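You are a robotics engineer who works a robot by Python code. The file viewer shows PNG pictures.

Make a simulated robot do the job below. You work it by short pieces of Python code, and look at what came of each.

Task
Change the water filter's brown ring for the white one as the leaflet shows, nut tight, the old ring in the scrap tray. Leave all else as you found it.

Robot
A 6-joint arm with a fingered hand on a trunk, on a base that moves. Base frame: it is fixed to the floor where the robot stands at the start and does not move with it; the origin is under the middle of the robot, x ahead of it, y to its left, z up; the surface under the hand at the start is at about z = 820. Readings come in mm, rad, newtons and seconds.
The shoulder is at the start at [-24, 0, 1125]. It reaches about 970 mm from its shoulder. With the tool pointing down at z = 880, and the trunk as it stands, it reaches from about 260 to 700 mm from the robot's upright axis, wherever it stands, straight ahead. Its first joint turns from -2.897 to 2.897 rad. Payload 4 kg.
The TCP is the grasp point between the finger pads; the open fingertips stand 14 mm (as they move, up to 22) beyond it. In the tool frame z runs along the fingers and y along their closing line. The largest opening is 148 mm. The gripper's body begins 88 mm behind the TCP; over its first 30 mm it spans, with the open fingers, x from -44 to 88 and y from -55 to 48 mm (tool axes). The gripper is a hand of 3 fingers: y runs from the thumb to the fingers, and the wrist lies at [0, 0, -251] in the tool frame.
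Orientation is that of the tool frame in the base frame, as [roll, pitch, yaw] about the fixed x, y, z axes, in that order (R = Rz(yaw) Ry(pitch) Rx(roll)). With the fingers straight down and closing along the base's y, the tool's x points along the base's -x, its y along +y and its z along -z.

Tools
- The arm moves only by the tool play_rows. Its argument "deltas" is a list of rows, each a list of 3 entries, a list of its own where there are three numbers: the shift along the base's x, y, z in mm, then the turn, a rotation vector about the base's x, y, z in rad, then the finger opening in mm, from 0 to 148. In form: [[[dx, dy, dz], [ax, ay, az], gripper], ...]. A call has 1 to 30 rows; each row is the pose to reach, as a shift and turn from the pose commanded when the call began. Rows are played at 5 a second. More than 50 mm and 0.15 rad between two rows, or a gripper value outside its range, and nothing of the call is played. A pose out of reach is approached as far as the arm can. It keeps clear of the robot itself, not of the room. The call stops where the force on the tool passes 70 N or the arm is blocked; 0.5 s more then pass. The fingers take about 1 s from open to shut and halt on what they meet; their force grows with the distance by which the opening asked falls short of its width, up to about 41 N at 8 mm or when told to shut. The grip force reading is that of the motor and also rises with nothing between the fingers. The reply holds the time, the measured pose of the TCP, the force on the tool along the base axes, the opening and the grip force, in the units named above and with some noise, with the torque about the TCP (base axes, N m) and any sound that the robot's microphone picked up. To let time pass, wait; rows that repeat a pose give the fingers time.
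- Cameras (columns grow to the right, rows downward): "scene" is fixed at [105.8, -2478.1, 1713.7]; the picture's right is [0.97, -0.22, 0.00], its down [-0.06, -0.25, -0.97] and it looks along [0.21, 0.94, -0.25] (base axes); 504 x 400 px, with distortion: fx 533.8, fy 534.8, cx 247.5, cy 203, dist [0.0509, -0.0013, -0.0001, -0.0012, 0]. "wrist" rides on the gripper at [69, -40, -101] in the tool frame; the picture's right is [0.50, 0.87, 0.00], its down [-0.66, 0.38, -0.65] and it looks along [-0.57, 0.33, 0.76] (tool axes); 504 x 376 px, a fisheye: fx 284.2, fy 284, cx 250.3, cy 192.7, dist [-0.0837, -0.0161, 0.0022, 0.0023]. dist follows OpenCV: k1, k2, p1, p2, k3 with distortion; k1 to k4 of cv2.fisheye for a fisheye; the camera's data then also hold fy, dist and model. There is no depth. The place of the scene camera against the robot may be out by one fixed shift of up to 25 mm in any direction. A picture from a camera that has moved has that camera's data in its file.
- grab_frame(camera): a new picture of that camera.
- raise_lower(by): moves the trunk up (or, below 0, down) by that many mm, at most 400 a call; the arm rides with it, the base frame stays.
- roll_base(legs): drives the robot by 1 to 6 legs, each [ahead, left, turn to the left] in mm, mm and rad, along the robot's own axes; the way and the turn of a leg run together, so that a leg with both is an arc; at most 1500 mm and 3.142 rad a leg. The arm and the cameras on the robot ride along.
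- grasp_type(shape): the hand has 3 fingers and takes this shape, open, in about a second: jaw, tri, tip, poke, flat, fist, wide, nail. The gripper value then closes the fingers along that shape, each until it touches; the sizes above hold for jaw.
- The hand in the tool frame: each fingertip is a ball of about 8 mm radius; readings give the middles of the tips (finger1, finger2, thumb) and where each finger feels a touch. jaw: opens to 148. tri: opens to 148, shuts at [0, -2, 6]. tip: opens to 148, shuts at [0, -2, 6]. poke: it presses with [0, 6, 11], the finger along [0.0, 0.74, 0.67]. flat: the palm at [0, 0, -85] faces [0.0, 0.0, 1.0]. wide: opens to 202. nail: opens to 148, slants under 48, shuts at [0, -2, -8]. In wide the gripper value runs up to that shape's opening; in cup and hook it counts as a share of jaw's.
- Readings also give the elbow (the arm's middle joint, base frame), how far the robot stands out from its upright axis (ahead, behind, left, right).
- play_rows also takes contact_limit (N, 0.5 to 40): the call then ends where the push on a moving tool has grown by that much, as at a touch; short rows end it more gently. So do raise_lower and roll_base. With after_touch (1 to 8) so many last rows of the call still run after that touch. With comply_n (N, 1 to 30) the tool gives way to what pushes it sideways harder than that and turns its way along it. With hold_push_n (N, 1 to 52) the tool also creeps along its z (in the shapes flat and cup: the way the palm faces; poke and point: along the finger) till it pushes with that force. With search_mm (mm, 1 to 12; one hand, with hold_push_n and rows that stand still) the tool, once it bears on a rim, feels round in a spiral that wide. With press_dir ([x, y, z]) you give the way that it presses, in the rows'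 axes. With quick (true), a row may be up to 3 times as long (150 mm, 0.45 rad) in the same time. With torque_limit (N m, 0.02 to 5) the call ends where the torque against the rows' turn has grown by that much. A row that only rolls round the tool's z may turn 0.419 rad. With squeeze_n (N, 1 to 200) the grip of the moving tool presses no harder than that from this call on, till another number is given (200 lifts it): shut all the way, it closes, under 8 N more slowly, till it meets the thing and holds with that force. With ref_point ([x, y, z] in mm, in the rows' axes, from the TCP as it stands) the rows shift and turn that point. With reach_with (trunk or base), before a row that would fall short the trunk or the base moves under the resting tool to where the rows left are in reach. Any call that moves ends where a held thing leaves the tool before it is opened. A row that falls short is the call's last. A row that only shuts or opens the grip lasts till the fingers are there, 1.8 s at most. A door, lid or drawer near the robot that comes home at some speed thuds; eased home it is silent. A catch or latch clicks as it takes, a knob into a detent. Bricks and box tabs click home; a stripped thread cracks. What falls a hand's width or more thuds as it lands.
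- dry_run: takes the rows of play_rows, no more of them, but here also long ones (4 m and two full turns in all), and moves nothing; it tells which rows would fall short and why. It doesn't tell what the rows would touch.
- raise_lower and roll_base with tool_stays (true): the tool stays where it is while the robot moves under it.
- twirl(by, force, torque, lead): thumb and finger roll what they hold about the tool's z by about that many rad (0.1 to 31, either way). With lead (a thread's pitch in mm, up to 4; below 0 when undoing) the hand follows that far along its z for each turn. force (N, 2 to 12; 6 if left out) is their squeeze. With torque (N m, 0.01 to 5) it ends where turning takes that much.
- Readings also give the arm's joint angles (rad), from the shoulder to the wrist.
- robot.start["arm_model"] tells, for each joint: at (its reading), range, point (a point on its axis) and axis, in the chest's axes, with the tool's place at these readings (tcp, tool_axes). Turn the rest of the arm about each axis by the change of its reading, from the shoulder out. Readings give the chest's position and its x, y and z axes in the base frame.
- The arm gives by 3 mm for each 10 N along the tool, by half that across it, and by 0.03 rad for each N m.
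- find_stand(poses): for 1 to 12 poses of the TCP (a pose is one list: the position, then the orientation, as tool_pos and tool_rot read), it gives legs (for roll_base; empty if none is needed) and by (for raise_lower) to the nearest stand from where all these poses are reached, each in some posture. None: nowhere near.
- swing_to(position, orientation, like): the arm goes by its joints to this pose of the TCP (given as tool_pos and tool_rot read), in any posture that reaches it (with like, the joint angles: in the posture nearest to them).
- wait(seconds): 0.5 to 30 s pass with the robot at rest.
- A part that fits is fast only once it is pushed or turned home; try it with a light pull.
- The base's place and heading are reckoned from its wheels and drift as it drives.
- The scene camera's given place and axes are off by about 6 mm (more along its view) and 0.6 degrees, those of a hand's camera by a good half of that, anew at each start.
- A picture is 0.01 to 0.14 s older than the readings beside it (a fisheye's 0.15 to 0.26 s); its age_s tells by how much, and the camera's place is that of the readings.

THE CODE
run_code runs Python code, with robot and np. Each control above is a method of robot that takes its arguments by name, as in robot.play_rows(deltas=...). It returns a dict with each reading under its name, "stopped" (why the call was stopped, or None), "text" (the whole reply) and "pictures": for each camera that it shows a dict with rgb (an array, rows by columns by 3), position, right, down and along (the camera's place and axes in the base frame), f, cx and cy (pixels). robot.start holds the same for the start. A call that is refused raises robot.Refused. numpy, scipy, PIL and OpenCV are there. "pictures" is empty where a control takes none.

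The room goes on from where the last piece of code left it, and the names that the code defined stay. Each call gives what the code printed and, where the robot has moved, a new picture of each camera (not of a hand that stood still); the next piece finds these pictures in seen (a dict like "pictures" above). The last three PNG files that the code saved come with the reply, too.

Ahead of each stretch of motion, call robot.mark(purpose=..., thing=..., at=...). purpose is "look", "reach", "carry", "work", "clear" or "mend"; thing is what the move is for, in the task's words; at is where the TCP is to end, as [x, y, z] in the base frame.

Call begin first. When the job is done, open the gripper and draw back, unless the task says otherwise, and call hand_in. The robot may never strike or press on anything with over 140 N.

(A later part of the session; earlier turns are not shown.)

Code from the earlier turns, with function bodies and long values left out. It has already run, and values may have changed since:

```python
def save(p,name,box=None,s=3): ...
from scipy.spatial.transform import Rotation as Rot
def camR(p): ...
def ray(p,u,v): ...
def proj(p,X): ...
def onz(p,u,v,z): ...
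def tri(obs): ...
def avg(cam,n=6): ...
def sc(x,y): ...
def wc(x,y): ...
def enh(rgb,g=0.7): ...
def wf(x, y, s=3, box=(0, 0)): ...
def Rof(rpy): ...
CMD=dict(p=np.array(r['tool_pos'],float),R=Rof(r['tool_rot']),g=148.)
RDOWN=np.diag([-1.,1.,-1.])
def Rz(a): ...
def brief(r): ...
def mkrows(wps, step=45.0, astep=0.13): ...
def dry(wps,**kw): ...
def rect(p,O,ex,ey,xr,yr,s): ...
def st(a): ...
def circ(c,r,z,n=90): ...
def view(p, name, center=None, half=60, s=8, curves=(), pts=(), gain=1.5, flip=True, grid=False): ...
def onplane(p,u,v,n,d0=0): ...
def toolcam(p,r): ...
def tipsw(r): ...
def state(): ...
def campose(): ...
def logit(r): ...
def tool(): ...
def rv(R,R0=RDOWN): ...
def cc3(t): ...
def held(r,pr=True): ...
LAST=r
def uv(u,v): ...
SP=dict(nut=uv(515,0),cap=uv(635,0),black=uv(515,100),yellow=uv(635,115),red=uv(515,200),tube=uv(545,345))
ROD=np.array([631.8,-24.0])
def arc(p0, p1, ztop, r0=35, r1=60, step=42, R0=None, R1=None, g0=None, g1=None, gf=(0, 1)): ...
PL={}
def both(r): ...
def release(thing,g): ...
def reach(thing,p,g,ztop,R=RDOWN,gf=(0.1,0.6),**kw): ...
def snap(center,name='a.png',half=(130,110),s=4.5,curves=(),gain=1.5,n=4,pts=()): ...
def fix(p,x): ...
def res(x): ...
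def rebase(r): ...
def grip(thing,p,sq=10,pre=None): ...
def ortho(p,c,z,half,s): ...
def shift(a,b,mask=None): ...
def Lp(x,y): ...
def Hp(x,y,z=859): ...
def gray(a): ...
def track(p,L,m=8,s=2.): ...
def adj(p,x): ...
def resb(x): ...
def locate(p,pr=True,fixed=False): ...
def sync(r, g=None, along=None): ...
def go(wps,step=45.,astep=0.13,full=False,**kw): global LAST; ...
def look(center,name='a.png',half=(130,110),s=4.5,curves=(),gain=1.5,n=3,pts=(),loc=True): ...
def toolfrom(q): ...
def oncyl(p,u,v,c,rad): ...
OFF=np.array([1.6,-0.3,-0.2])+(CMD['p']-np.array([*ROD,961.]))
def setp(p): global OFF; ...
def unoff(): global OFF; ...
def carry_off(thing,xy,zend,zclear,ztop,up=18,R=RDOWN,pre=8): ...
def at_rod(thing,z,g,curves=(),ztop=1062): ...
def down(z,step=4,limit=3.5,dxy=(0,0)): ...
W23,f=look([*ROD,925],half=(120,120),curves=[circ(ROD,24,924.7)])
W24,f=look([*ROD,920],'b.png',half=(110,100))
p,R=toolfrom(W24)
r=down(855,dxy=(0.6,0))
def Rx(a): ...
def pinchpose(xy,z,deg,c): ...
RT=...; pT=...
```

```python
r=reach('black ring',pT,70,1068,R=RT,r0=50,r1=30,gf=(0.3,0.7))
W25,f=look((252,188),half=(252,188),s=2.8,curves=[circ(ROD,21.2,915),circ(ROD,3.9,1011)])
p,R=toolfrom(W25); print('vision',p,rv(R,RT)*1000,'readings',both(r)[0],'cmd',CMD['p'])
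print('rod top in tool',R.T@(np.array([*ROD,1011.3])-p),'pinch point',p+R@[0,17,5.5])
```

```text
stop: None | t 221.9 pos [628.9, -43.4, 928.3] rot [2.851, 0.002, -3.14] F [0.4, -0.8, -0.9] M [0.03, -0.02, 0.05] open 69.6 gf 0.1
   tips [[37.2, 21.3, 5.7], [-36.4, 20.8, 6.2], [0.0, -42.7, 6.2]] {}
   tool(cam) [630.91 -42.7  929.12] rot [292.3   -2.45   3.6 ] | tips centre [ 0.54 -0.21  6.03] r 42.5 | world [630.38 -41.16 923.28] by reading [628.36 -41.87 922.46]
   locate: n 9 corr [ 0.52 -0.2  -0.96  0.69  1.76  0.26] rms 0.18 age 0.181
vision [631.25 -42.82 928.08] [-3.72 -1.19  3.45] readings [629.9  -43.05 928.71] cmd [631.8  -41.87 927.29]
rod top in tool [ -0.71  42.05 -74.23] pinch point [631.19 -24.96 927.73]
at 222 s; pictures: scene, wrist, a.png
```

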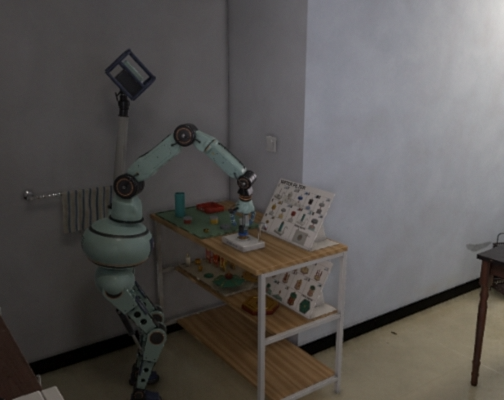

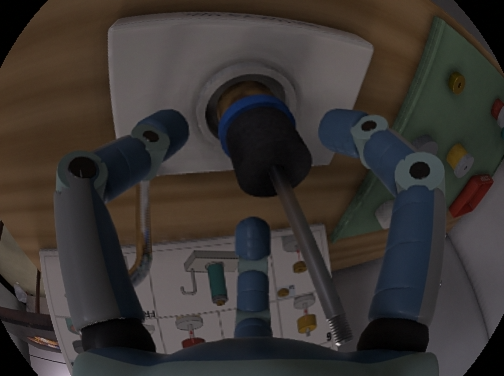

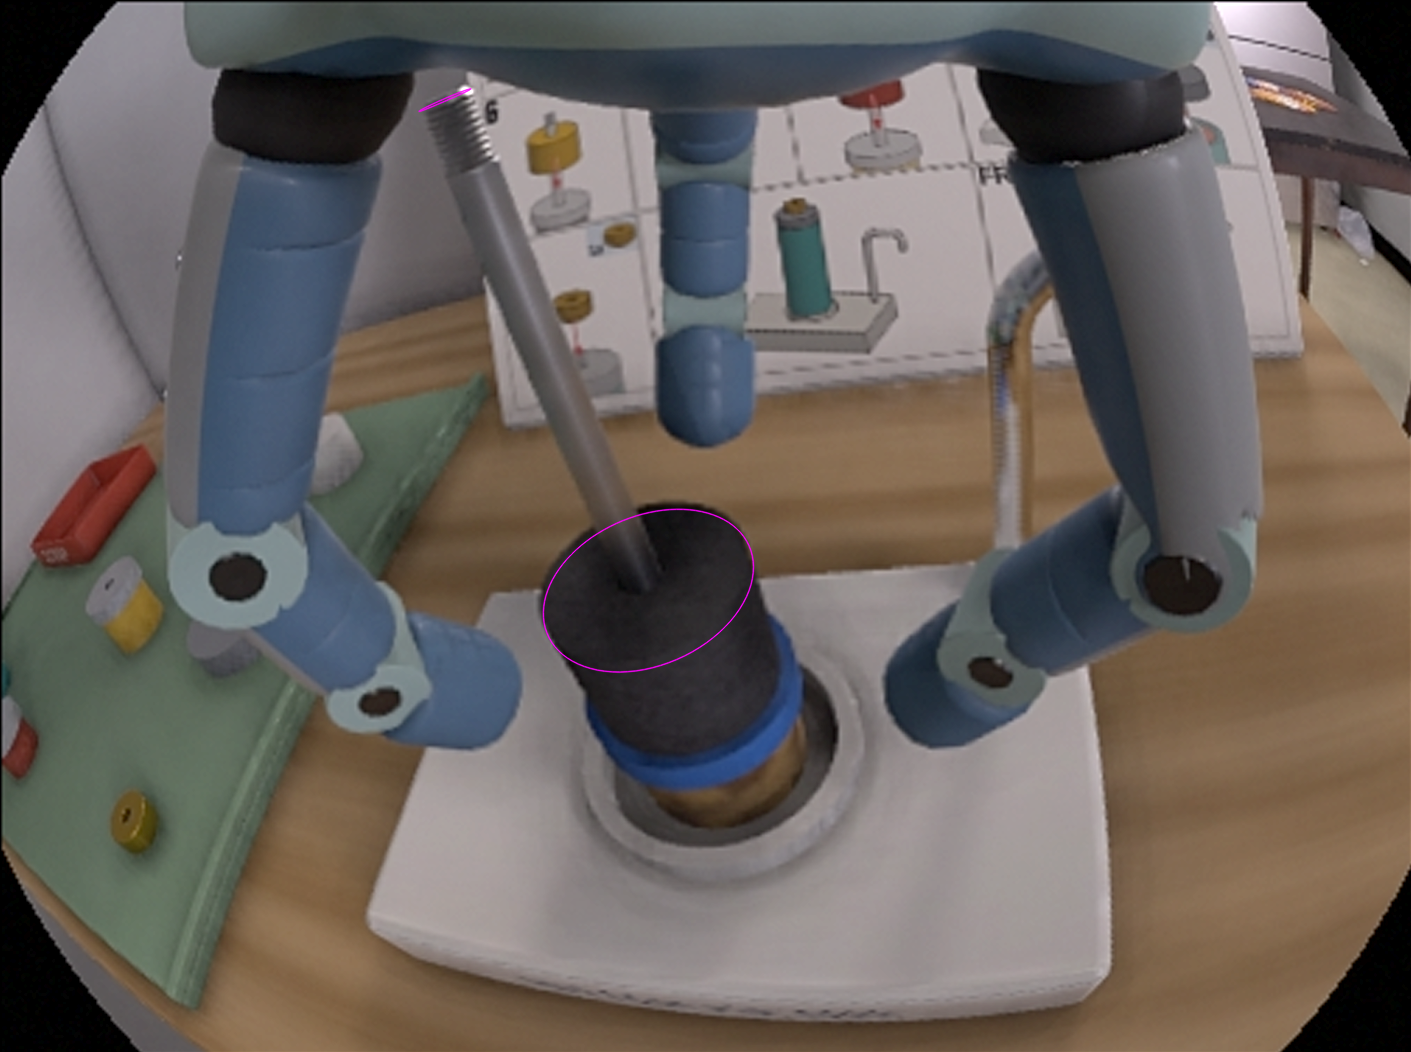

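```python
setp([p[0],p[1],928.3])
pT2,_=pinchpose(ROD,908.5,17,16.5)
robot.mark(purpose="reach",thing="black ring",at=[float(x) for x in pT2])
r=go([(pT2,None,62)],step=4,contact_limit=3); held(r)
W26,f=look((252,188),half=(252,188),s=2.8,curves=[circ(ROD,21.2,915)])
p,R=toolfrom(W26); print('vision',p,rv(R,RT)*1000,'readings',both(r)[0],'cmd',CMD['p'])
print('rod top in tool',R.T@(np.array([*ROD,1011.3])-p),'pinch point',p+R@[0,16.5,5.5])
```

```text
stop: stopped in row 5: the force on the tool changed by as much as was asked; the commanded pose now lies on the row's line, as far along as the tool got | t 223.7 pos [631.7, -40.5, 911.0] rot [2.848, 0.003, -3.141] F [0.7, -1.1, 1.2] M [0.09, -0.03, 0.02] open 62.1 gf 0.2
   tips [[33.5, 19.6, 6.7], [-34.4, 19.6, 6.3], [-0.2, -39.0, 6.1]] {}
   tool(cam) [632.52 -40.45 911.06] rot [292.26  -4.48   4.59] | tips centre [-0.45  0.13  6.37] r 39.13 | world [633.   -38.49 905.01] by reading [632.17 -38.53 904.95]
   locate: n 8 corr [-0.66 -0.09 -0.9   2.26  1.64 -1.19] rms 0.24 age 0.187
vision [631.8  -40.43 910.2 ] [-2.18 -3.45  2.67] readings [632.11 -40.48 911.03] cmd [631.74 -41.53 910.92]
rod top in tool [ -0.39  45.06 -91.97] pinch point [631.75 -23.04 909.73]
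at 224 s; pictures: scene, wrist, a.png
```

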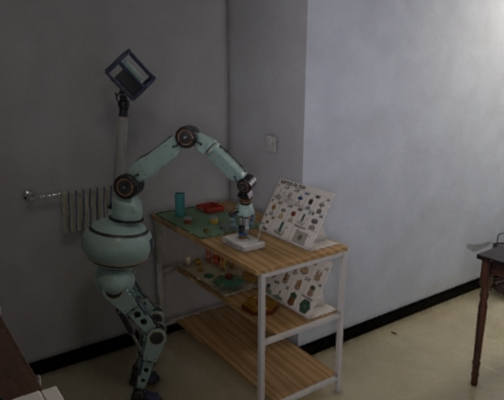

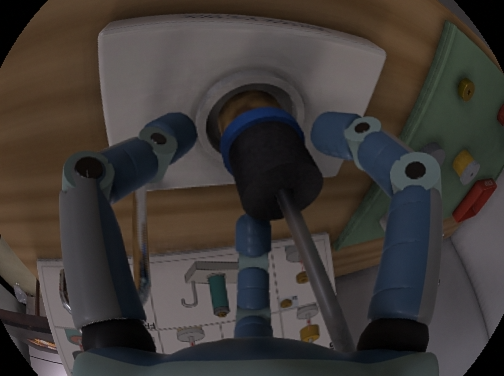

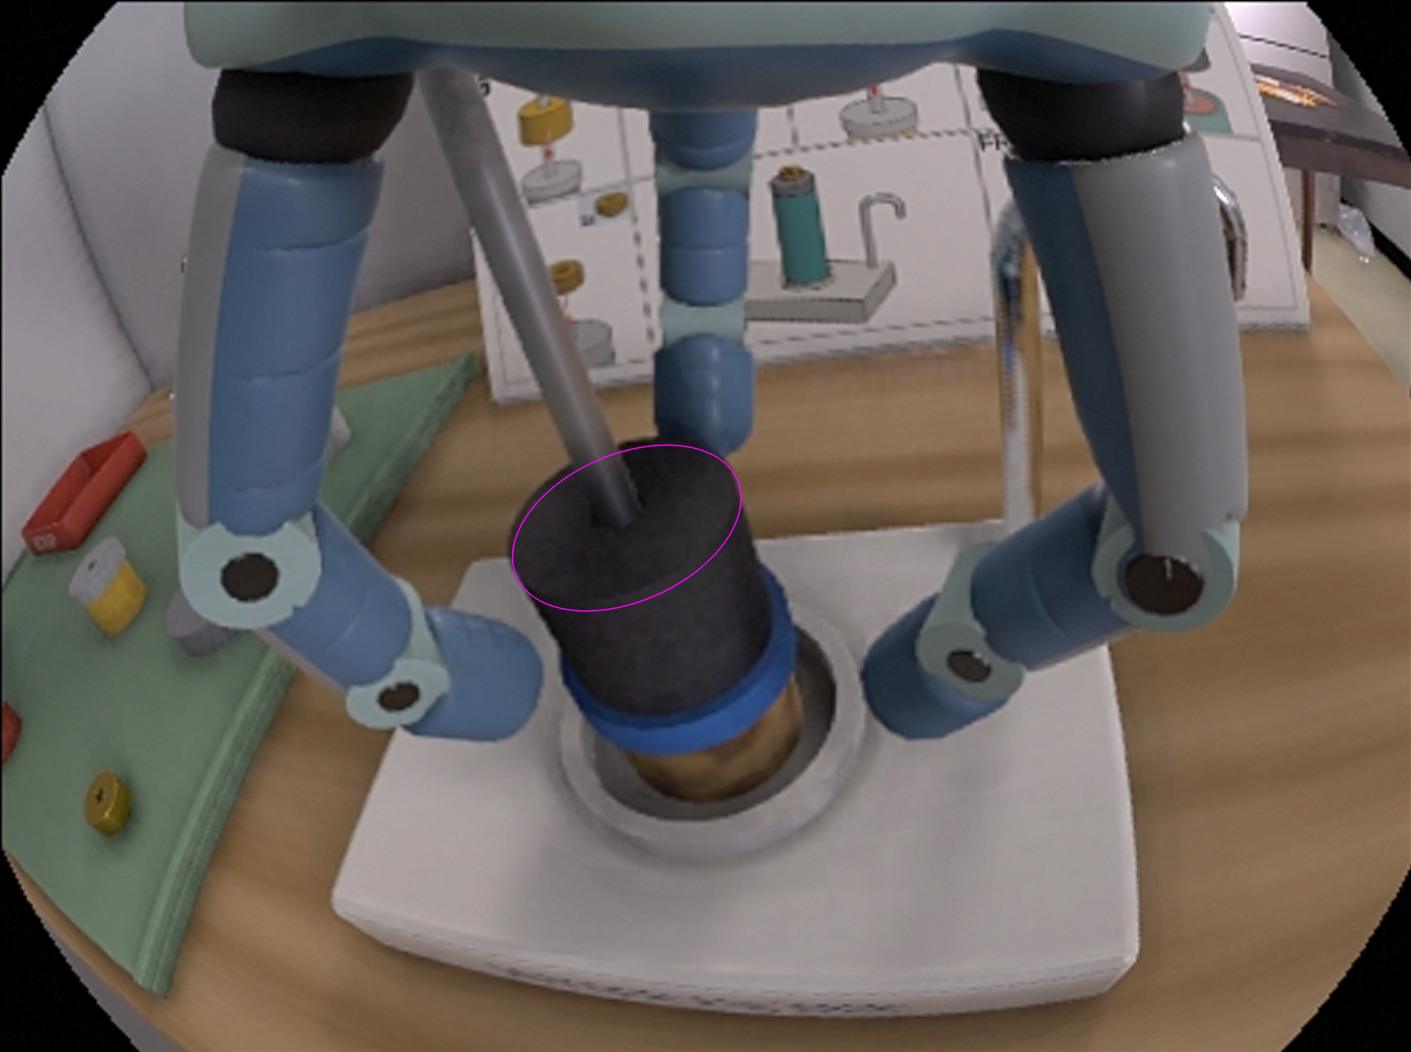

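```python
r=go([(CMD['p']+[0,-1.5,0],None,52),(None,None,40)],squeeze_n=14); held(r)
W27,f=look([*ROD,905],half=(150,130),s=4,curves=[circ(ROD,21.2,915)])
p,R=toolfrom(W27); print('vision',p,rv(R,RT)*1000,'readings',both(r)[0],'cmd',CMD['p'])
print('rod top in tool',R.T@(np.array([*ROD,1011.3])-p)); print(np.array(r['fingertips'])@R.T+p)
```

```text
stop: None | t 224.8 pos [632.5, -40.6, 911.6] rot [2.843, 0.003, -3.139] F [2.2, 3.5, 1.5] M [0.3, 0.0, -0.02] open 42.6 gf 14.4
   tips [[25.4, 11.0, 3.3], [-25.4, 11.8, 5.6], [0.6, -17.4, 1.2]] {'touch': [[20.0, 10.1, 3.7], [-20.5, 12.8, 5.7], None]}
   tool(cam) [631.75 -40.   911.64] rot [299.52  -3.2    2.17] | tips centre [-0.05  8.2   3.37] r 25.6 | world [631.79 -31.18 910.85] by reading [632.53 -31.78 910.79]
   locate: n 7 corr [ 0.44  0.07 -1.92 -0.92  0.66  2.27] rms 0.15 age 0.196
vision [631.97 -39.86 909.61] [ 1.9  -2.8   3.94] readings [632.13 -40.3  911.62] cmd [631.74 -43.03 910.92]
rod top in tool [ -0.18  45.07 -92.52]
[[606.53 -28.48 909.62]
 [657.32 -26.83 907.8 ]
 [631.45 -56.14 903.34]]
at 225 s; pictures: scene, wrist, a.png
```

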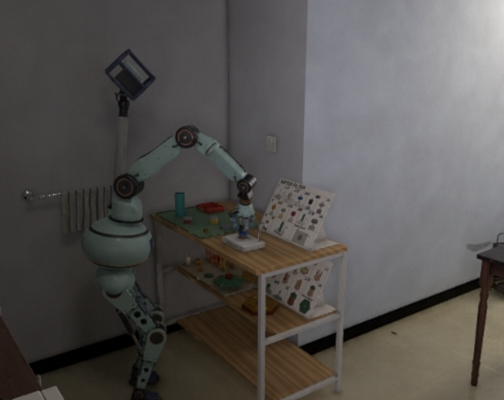

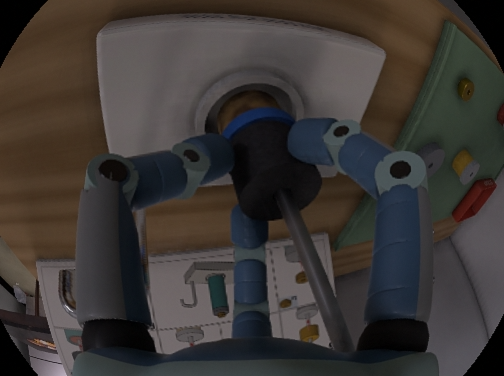

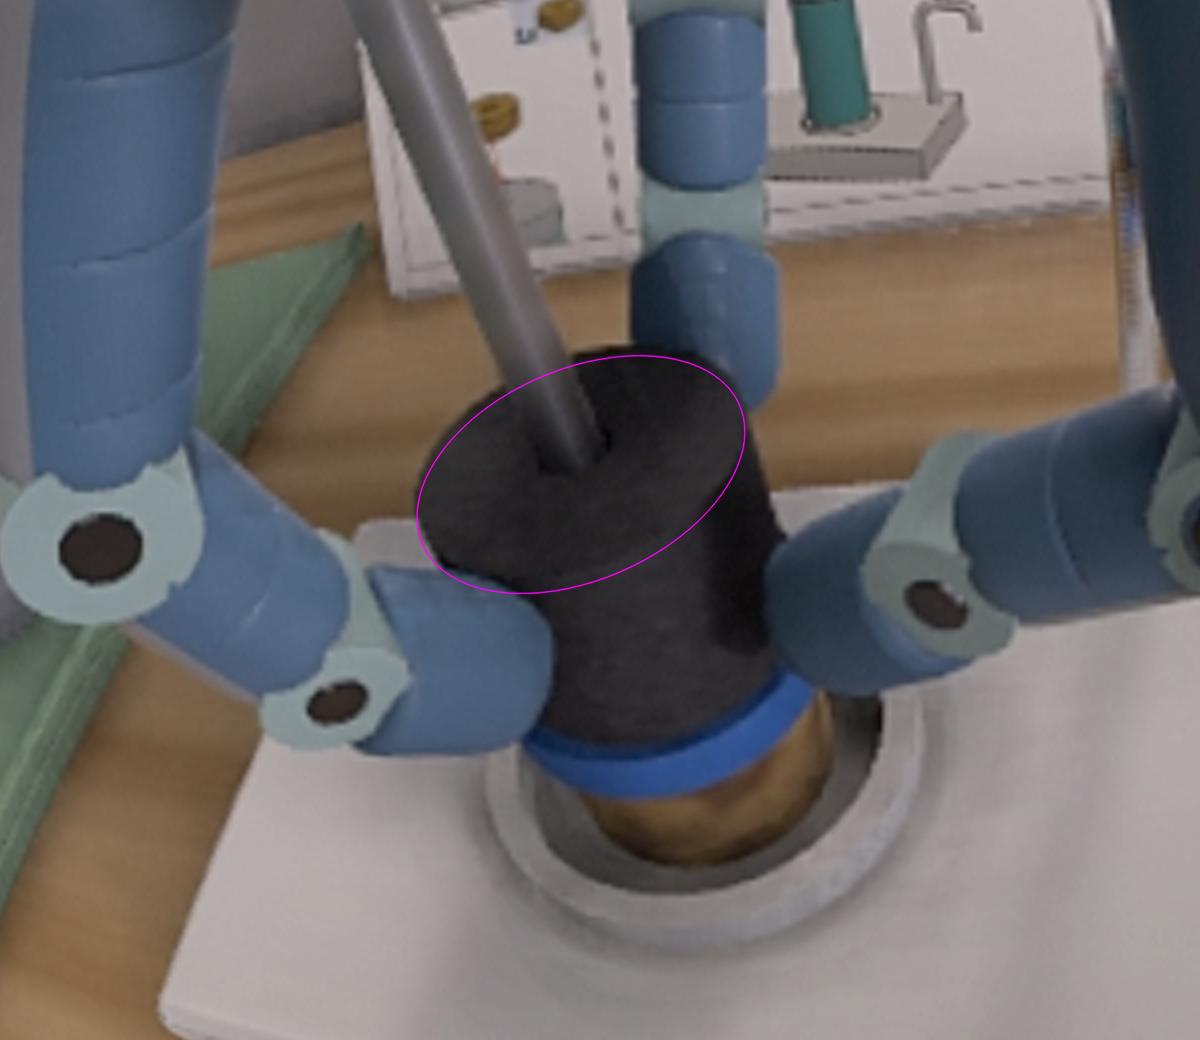

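```python
robot.mark(purpose="carry",thing="black ring",at=[*map(float,SP['black']),853])
p0=CMD['p'].copy()
r=go([(p0+[0,1,6],None,None),(p0+[-0.5,4,16],None,None),(p0+[-0.5,4.5,80],None,None,16),(p0+[-0.5,4.5,84],None,None)]); held(r)
W28,f=look(CMD['p'],half=(150,130),s=4)
p,R=toolfrom(W28); print('vision',p,rv(R,RT)*1000,'readings',both(r)[0],'cmd',CMD['p'])
print(np.array(r['fingertips'])@R.T+p)
```

```text
stop: None | t 226.9 pos [632.0, -37.8, 993.4] rot [2.852, 0.004, -3.14] F [-0.1, -0.5, 0.3] M [-0.02, -0.02, 0.01] open 39.8 gf 0.1
   tips [[26.7, 15.8, 7.6], [-26.2, 14.8, 6.2], [-0.1, -27.4, 6.2]] {'touch': [[20.1, 15.1, 6.0], [-19.9, 14.8, 7.2], None]}
   tool(cam) [631.81 -37.39 995.43] rot [290.32  -2.12   4.86] | tips centre [0.5  2.14 6.67] r 29.55 | world [631.31 -33.43 989.65] by reading [631.52 -33.84 987.62]
   locate: n 13 corr [ 0.5  -0.42 -2.68 -0.76 -0.77 -2.18] rms 0.07 age 0.178
vision [632.53 -38.03 992.76] [-7.16 -3.56  2.3 ] readings [631.9  -37.6  994.42] cmd [631.24 -38.53 994.92]
[[605.8  -20.78 989.89]
 [658.7  -22.02 991.13]
 [632.74 -62.52 978.99]]
at 227 s; pictures: scene, wrist, a.png
```

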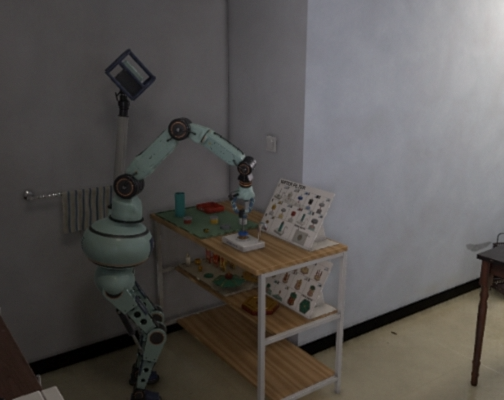

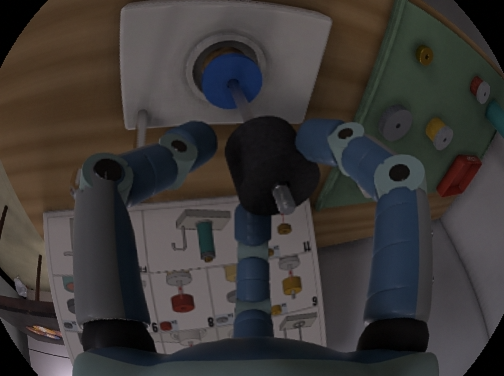

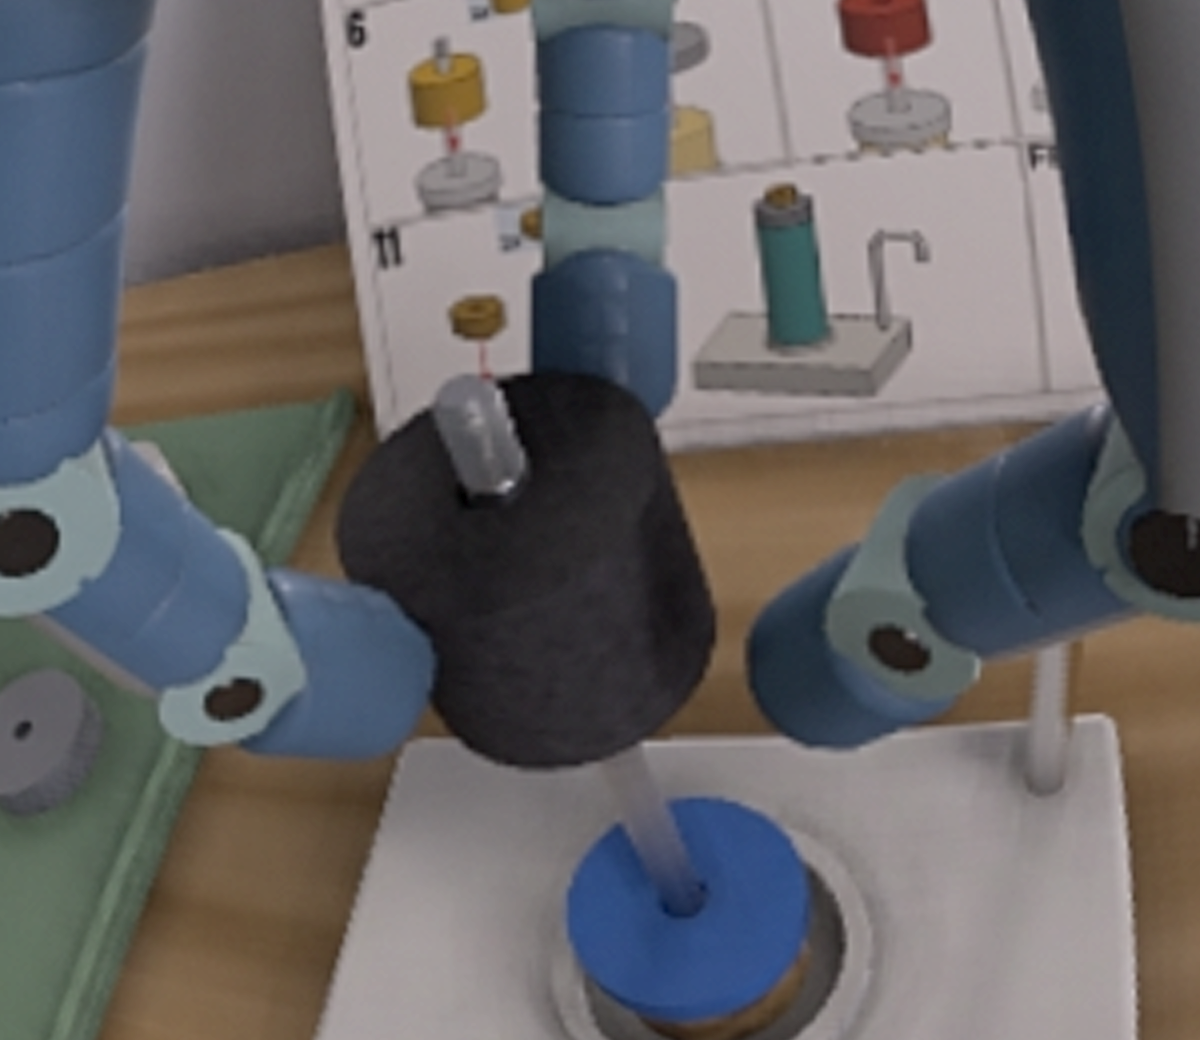

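```python
r=go([(None,None,30)],squeeze_n=9); held(r)
W29,f=look(CMD['p'],half=(150,130),s=4)
p,R=toolfrom(W29); print('vision',p,rv(R,RT)*1000,'readings',both(r)[0],'cmd',CMD['p'])
print(np.array(r['fingertips'])@R.T+p)
```

```text
stop: None | t 227.8 pos [632.8, -35.9, 994.5] rot [2.85, 0.002, -3.14] F [0.0, 3.3, 0.1] M [0.01, 0.0, 0.01] open 37.4 gf 9.1
   tips [[26.2, 11.6, 4.6], [-25.0, 12.6, 5.8], [0.5, -18.1, 2.9]] {'mean force': [-0.15, 1.86, 0.05], 'touch': [[20.0, 12.2, 4.9], [-20.6, 11.5, 6.1], [1.1, -11.1, 5.3]]}
   tool(cam) [632.28 -36.38 994.29] rot [291.22  -2.15   3.75] | tips centre [0.52 7.85 4.43] r 25.95 | world [631.74 -27.58 992.29] by reading [632.27 -27.1  992.51]
   locate: n 11 corr [-0.17 -0.15 -1.27  0.1  -1.32 -1.42] rms 0.07 age 0.194
vision [632.32 -36.62 993.11] [-5.39 -3.98  1.95] readings [632.54 -36.14 994.39] cmd [631.24 -38.53 994.92]
[[606.1  -24.24 991.93]
 [657.3  -22.83 991.27]
 [631.89 -53.12 985.13]]
at 228 s; pictures: scene, wrist, a.png
```

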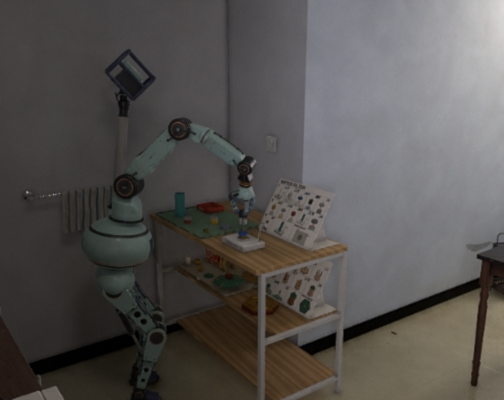

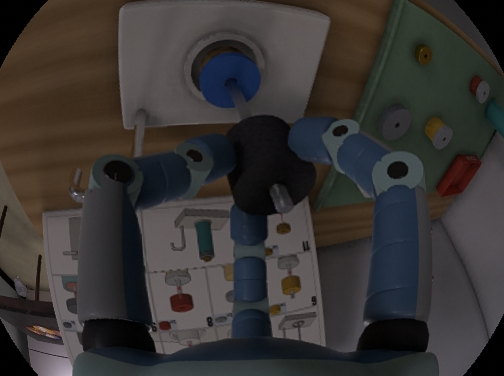

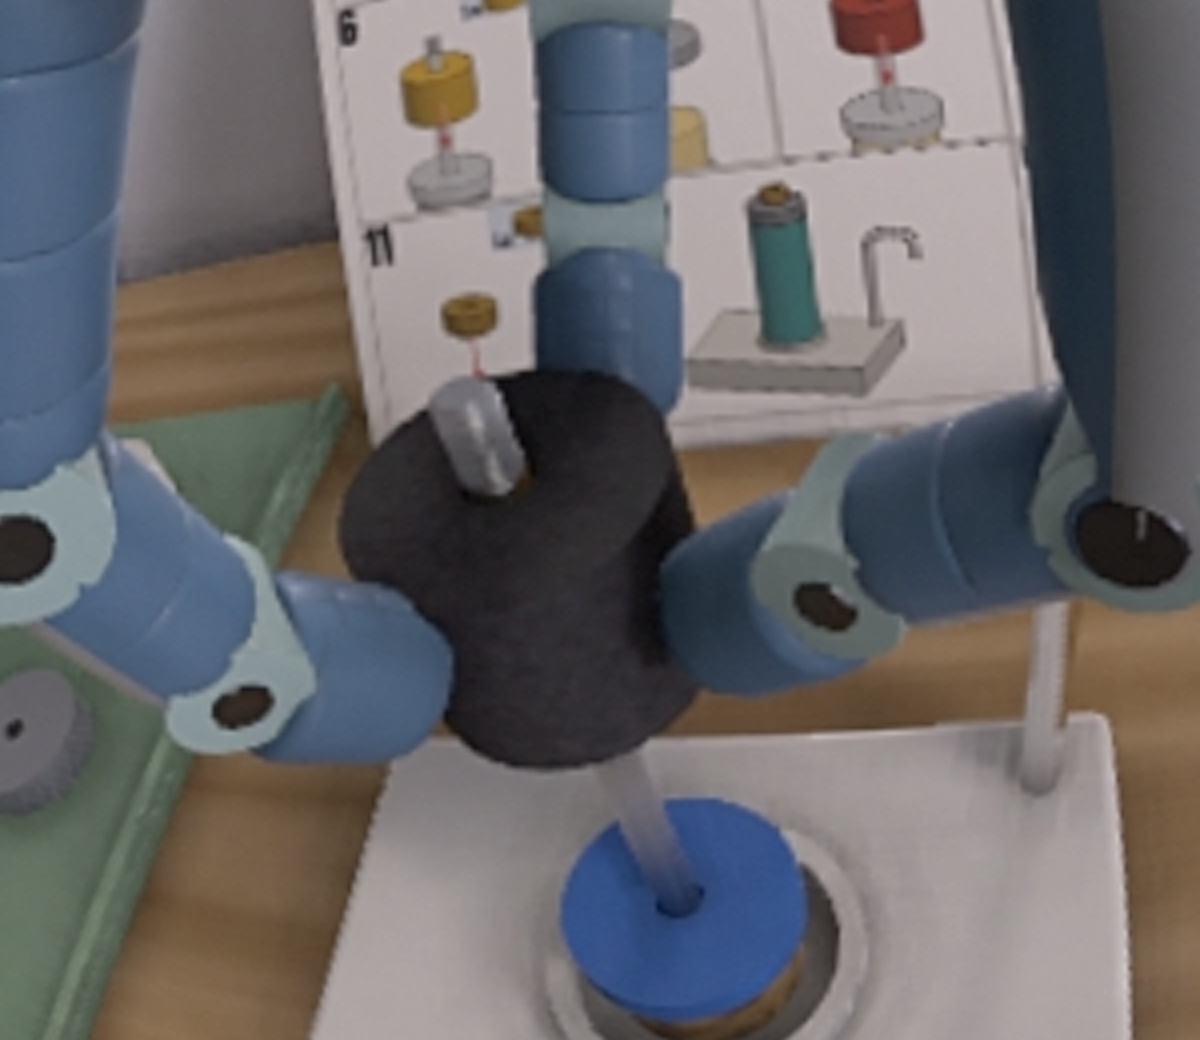

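```python
p0=CMD['p'].copy(); p1=p0+[0.6,3.0,12]; p2=p0+[0.6,3.0,56]
pB,_=pinchpose(SP['black'],864,17,11.5)
r=go([(p1,None,None,12),(p2,None,None,15)]+arc(p2,pB,1072,r0=21)); held(r)
W30,f=look((252,170),half=(150,130),s=4,loc=False)
print(tipsw(r))
```

```text
stop: None | t 232.3 pos [441.4, 267.8, 865.1] rot [2.845, -0.001, -3.14] F [-0.3, 0.2, -0.9] M [0.01, -0.01, 0.01] open 36.8 gf 8.9
   tips [[24.7, 11.5, 6.4], [-24.6, 10.9, 6.2], [0.5, -18.1, 2.9]] {'touch': [[20.1, 11.4, 5.3], [-20.5, 10.9, 5.6], [0.1, -12.4, 4.8]]}
   tool(cam) [442.19 267.4  864.93] rot [297.24   0.22   2.85] | tips centre [0.1  6.92 5.17] r 25.02 | world [442.07 275.53 862.02] by reading [441.28 275.93 862.18]
[[416.68 280.63 862.37]
 [465.98 280.08 862.33]
 [440.92 251.34 857.04]]
at 232 s; pictures: scene, wrist, a.png
```

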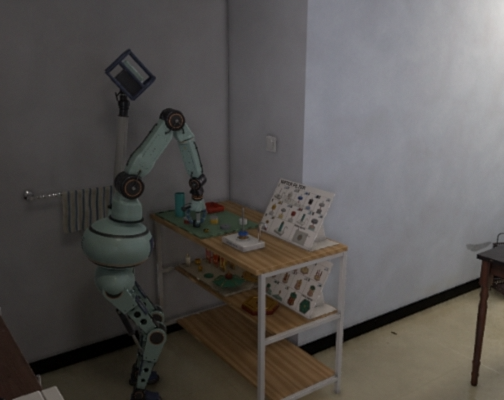

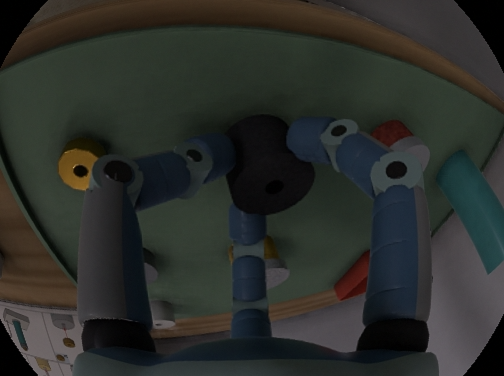

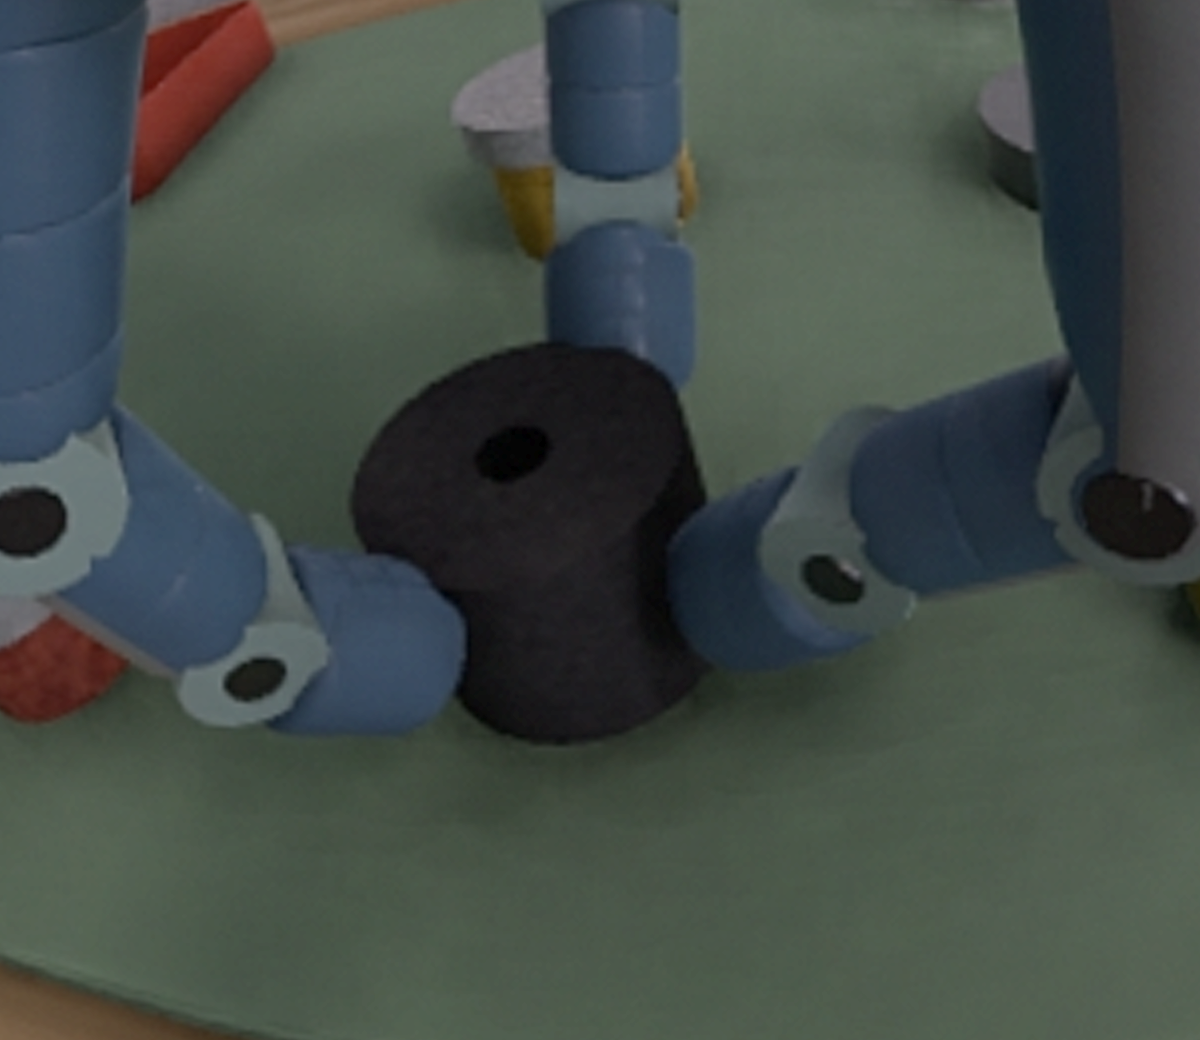

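```python
r=down(846)
print(tipsw(r))
if r['stopped']:
    pb,Rb=both(r); PL['black']=(pb+Rb@[0,10.5,5.5])[:2]; ZB=pb[2]; print(PL['black'])
    r=release('black ring',58); print(tipsw(r))
    Wb,f=look((252,170),half=(150,130),s=4,loc=False,curves=[circ(PL['black'],21.2,858),circ(PL['black'],21.2,828)])
```

```text
stop: stopped in row 4: the force on the tool changed by as much as was asked; the commanded pose now lies on the row's line, as far along as the tool got | t 233.6 pos [443.5, 270.1, 856.6] rot [2.845, -0.002, -3.14] F [-0.2, -0.2, 1.0] M [0.04, 0.0, 0.0] open 37.8 gf 9.2
   tips [[24.5, 10.8, 4.9], [-24.6, 10.9, 6.2], [0.1, -17.8, 1.9]] {'touch': [[20.5, 10.5, 5.3], [-20.5, 11.3, 6.2], [-0.4, -10.6, 4.1]]}
   tool(cam) [442.75 270.59 857.54] rot [298.14   0.79   2.96] | tips centre [-0.06  7.04  4.33] r 24.84 | world [442.78 278.59 855.47] by reading [443.54 278.1  854.51]
[[418.98 281.82 855.12]
 [468.07 282.38 853.81]
 [443.41 253.63 849.58]]
[443.09 281.99]
stop: None | t 234.8 pos [442.3, 270.8, 857.6] rot [2.845, -0.001, -3.14] F [-0.2, 0.9, -0.3] M [-0.01, 0.03, 0.0] open 58.7 gf 0.1
   tips [[33.1, 17.2, 5.7], [-33.2, 18.6, 7.0], [-0.1, -36.3, 6.0]] {'mean force': [0.03, -0.06, 0.34]}
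[[409.17 288.86 857.21]
 [475.47 290.69 856.31]
 [442.44 237.84 841.25]]
at 235 s; pictures: scene, wrist, a.png
```

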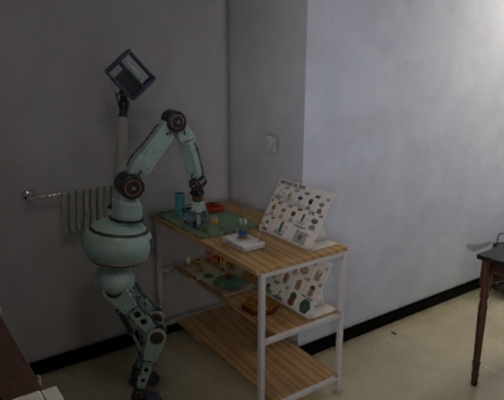

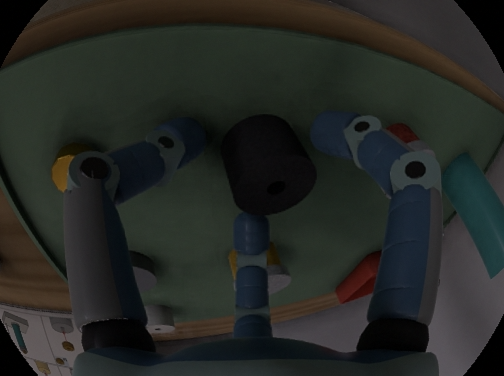

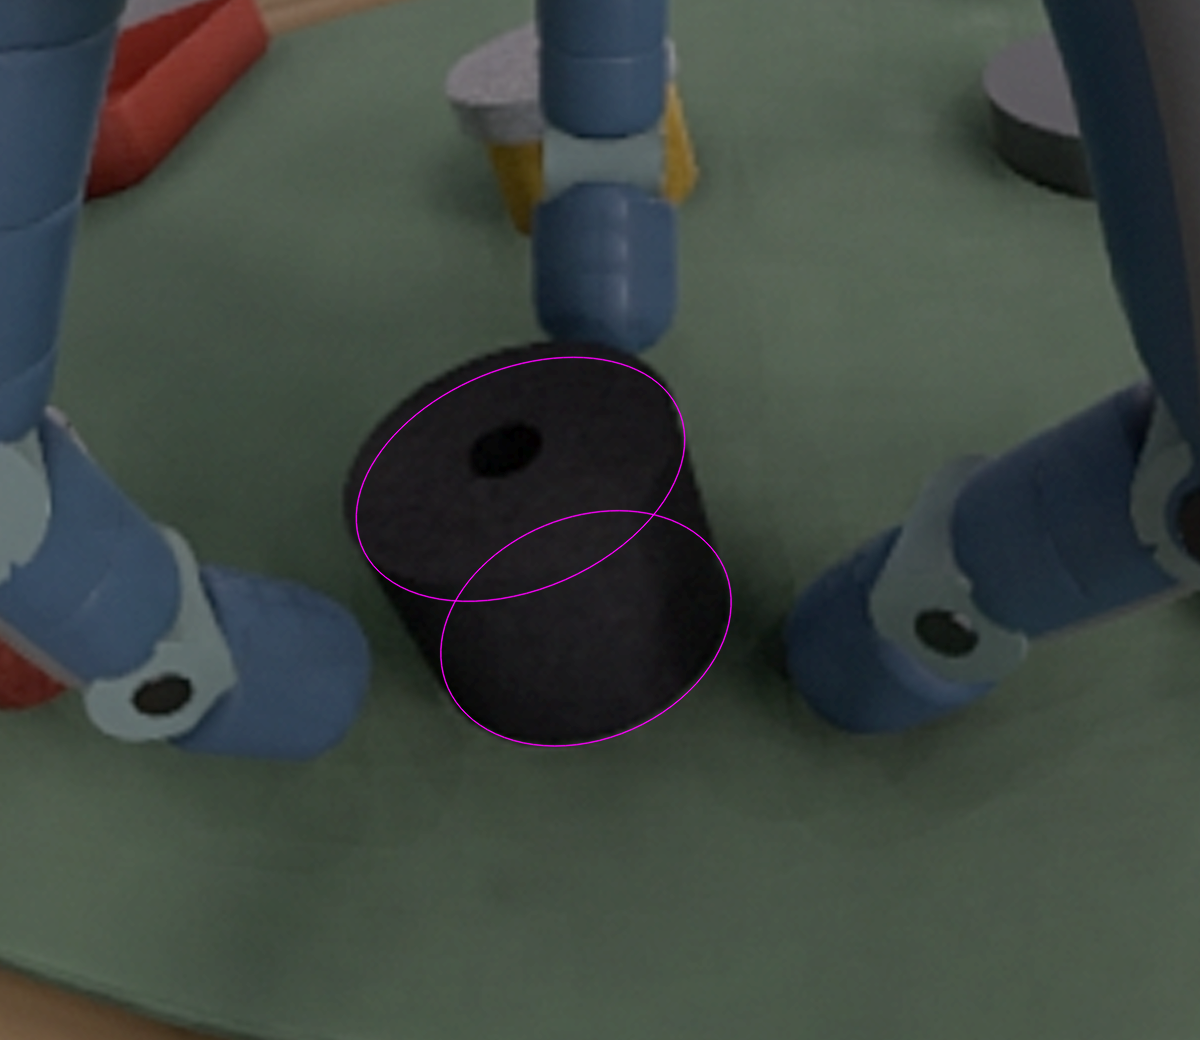

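```python
OFF=np.array([-1.0,-1.0,0.5]) if False else OFF
print('OFF',OFF); unoff()
pT,RT=pinchpose(ROD,930,16.5,20)
r=reach('blue disc',pT,66,1068,R=RT,r0=50,r1=30,gf=(0.2,0.6))
W31,f=look((252,188),half=(252,188),s=2.8,curves=[circ(ROD,24,884.5),circ(ROD,24,874.5),circ(ROD,3.9,1011)])
def report(q,c):
    p,R=toolfrom(q); print('vision',p,rv(R,CMD['R'])*1000,'readings',both(LAST)[0],'cmd',CMD['p'])
    up=R.T@[0,0,1.]; a=R.T@(np.array([*ROD,1011.3])-p)
    print('rod top in tool',a,'| at palm edge',a+up*(-93-a[2])/up[2],'| at tips',a+up*(5.5-a[2])/up[2]); print('tips',(np.array(LAST['fingertips'])@R.T+p).round(1).tolist()); return p,R
p,R=report(W31,20)
```

```text
OFF [-0.55 -0.95  1.01]
stop: None | t 238.7 pos [632.0, -45.2, 931.3] rot [2.851, 0.0, 3.14] F [-0.3, 0.1, 0.6] M [0.0, 0.01, 0.01] open 65.2 gf 0.0
   tips [[34.2, 20.1, 6.3], [-34.8, 20.0, 5.7], [0.3, -41.6, 5.3]] {}
   tool(cam) [633.56 -45.29 930.24] rot [290.99  -0.44   0.55] | tips centre [-0.27 -1.12  5.77] r 40.48 | world [633.83 -44.71 924.39] by reading [632.27 -44.63 925.45]
   locate: n 9 corr [-0.08  0.18  1.45  1.55  1.17  1.37] rms 0.18 age 0.187
vision [633.28 -44.87 931.71] [4.56 0.66 1.85] readings [632.78 -45.24 930.77] cmd [631.8  -44.74 929.59]
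rod top in tool [  1.49  42.94 -70.19] | at palm edge [  1.51  49.81 -93.  ] | at tips [ 1.44 20.14  5.5 ]
tips [[599.0, -23.9, 931.5], [668.0, -24.0, 932.0], [633.0, -83.2, 914.6]]
at 239 s; pictures: scene, wrist, a.png
```

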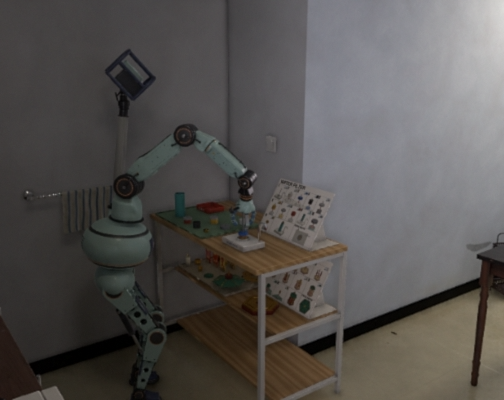

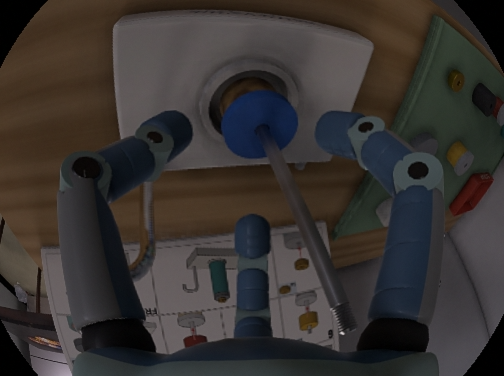

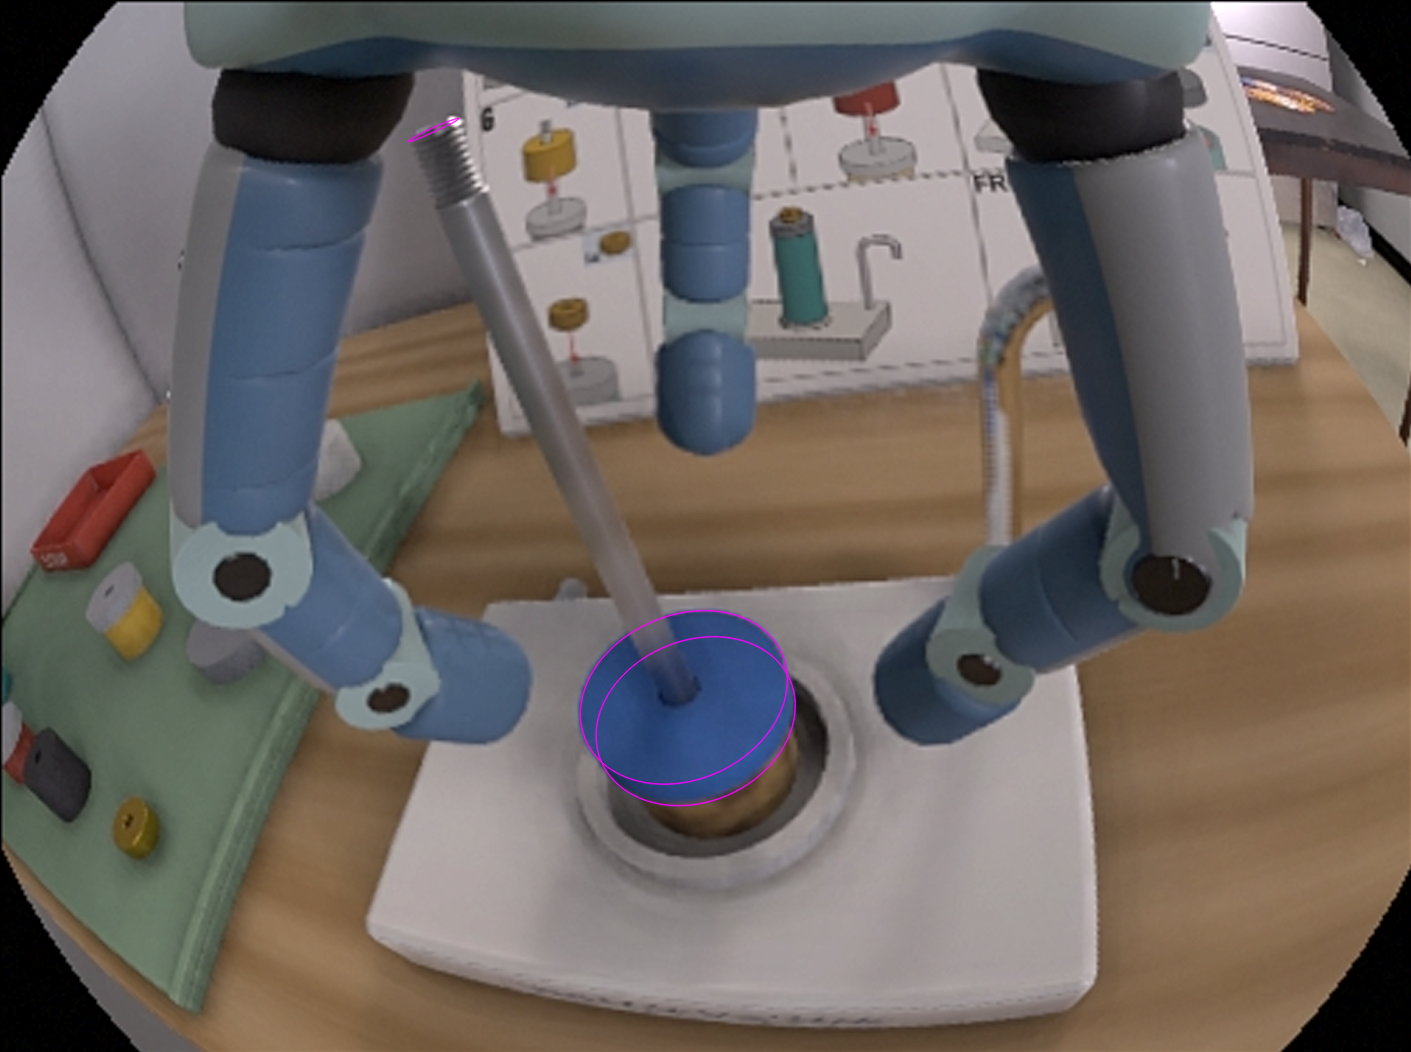

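```python
setp([p[0],p[1],931.0])
pT2,_=pinchpose(ROD,881,16.5,20)
robot.mark(purpose="reach",thing="blue disc",at=[float(x) for x in pT2])
r=go([([pT2[0],pT2[1],925],None,66),(pT2,None,64)],step=5,contact_limit=3); held(r)
W32,f=look([*ROD,880],half=(170,140),s=4,curves=[circ(ROD,24,884.5),circ(ROD,24,874.5),circ(ROD,21.2,849.3)])
p,R=report(W32,20)
```

```text
stop: None | t 241.4 pos [629.8, -44.7, 881.0] rot [2.853, 0.0, 3.14] F [0.3, -1.0, 0.3] M [0.12, 0.0, -0.01] open 65.1 gf 0.0
   tips [[34.2, 20.1, 6.3], [-34.8, 20.0, 5.7], [0.3, -41.6, 5.3]] {}
   tool(cam) [630.59 -44.58 881.49] rot [289.93  -0.94   0.51] | tips centre [-0.27 -1.12  5.77] r 40.48 | world [630.87 -44.01 875.65] by reading [630.07 -44.14 875.15]
   locate: n 7 corr [-0.25  0.37 -1.72  0.19 -0.08  0.39] rms 0.38 age 0.185
vision [630.33 -44.17 879.79] [ 2.14 -1.08  0.76] readings [630.2  -44.64 881.25] cmd [631.8  -44.74 880.59]
rod top in tool [  -1.63   56.95 -120.24] | at palm edge [ -1.6   48.82 -93.  ] | at tips [-1.49 19.41  5.5 ]
tips [[596.1, -23.1, 879.5], [665.1, -23.4, 880.1], [630.1, -82.5, 862.8]]
at 241 s; pictures: scene, wrist, a.png
```

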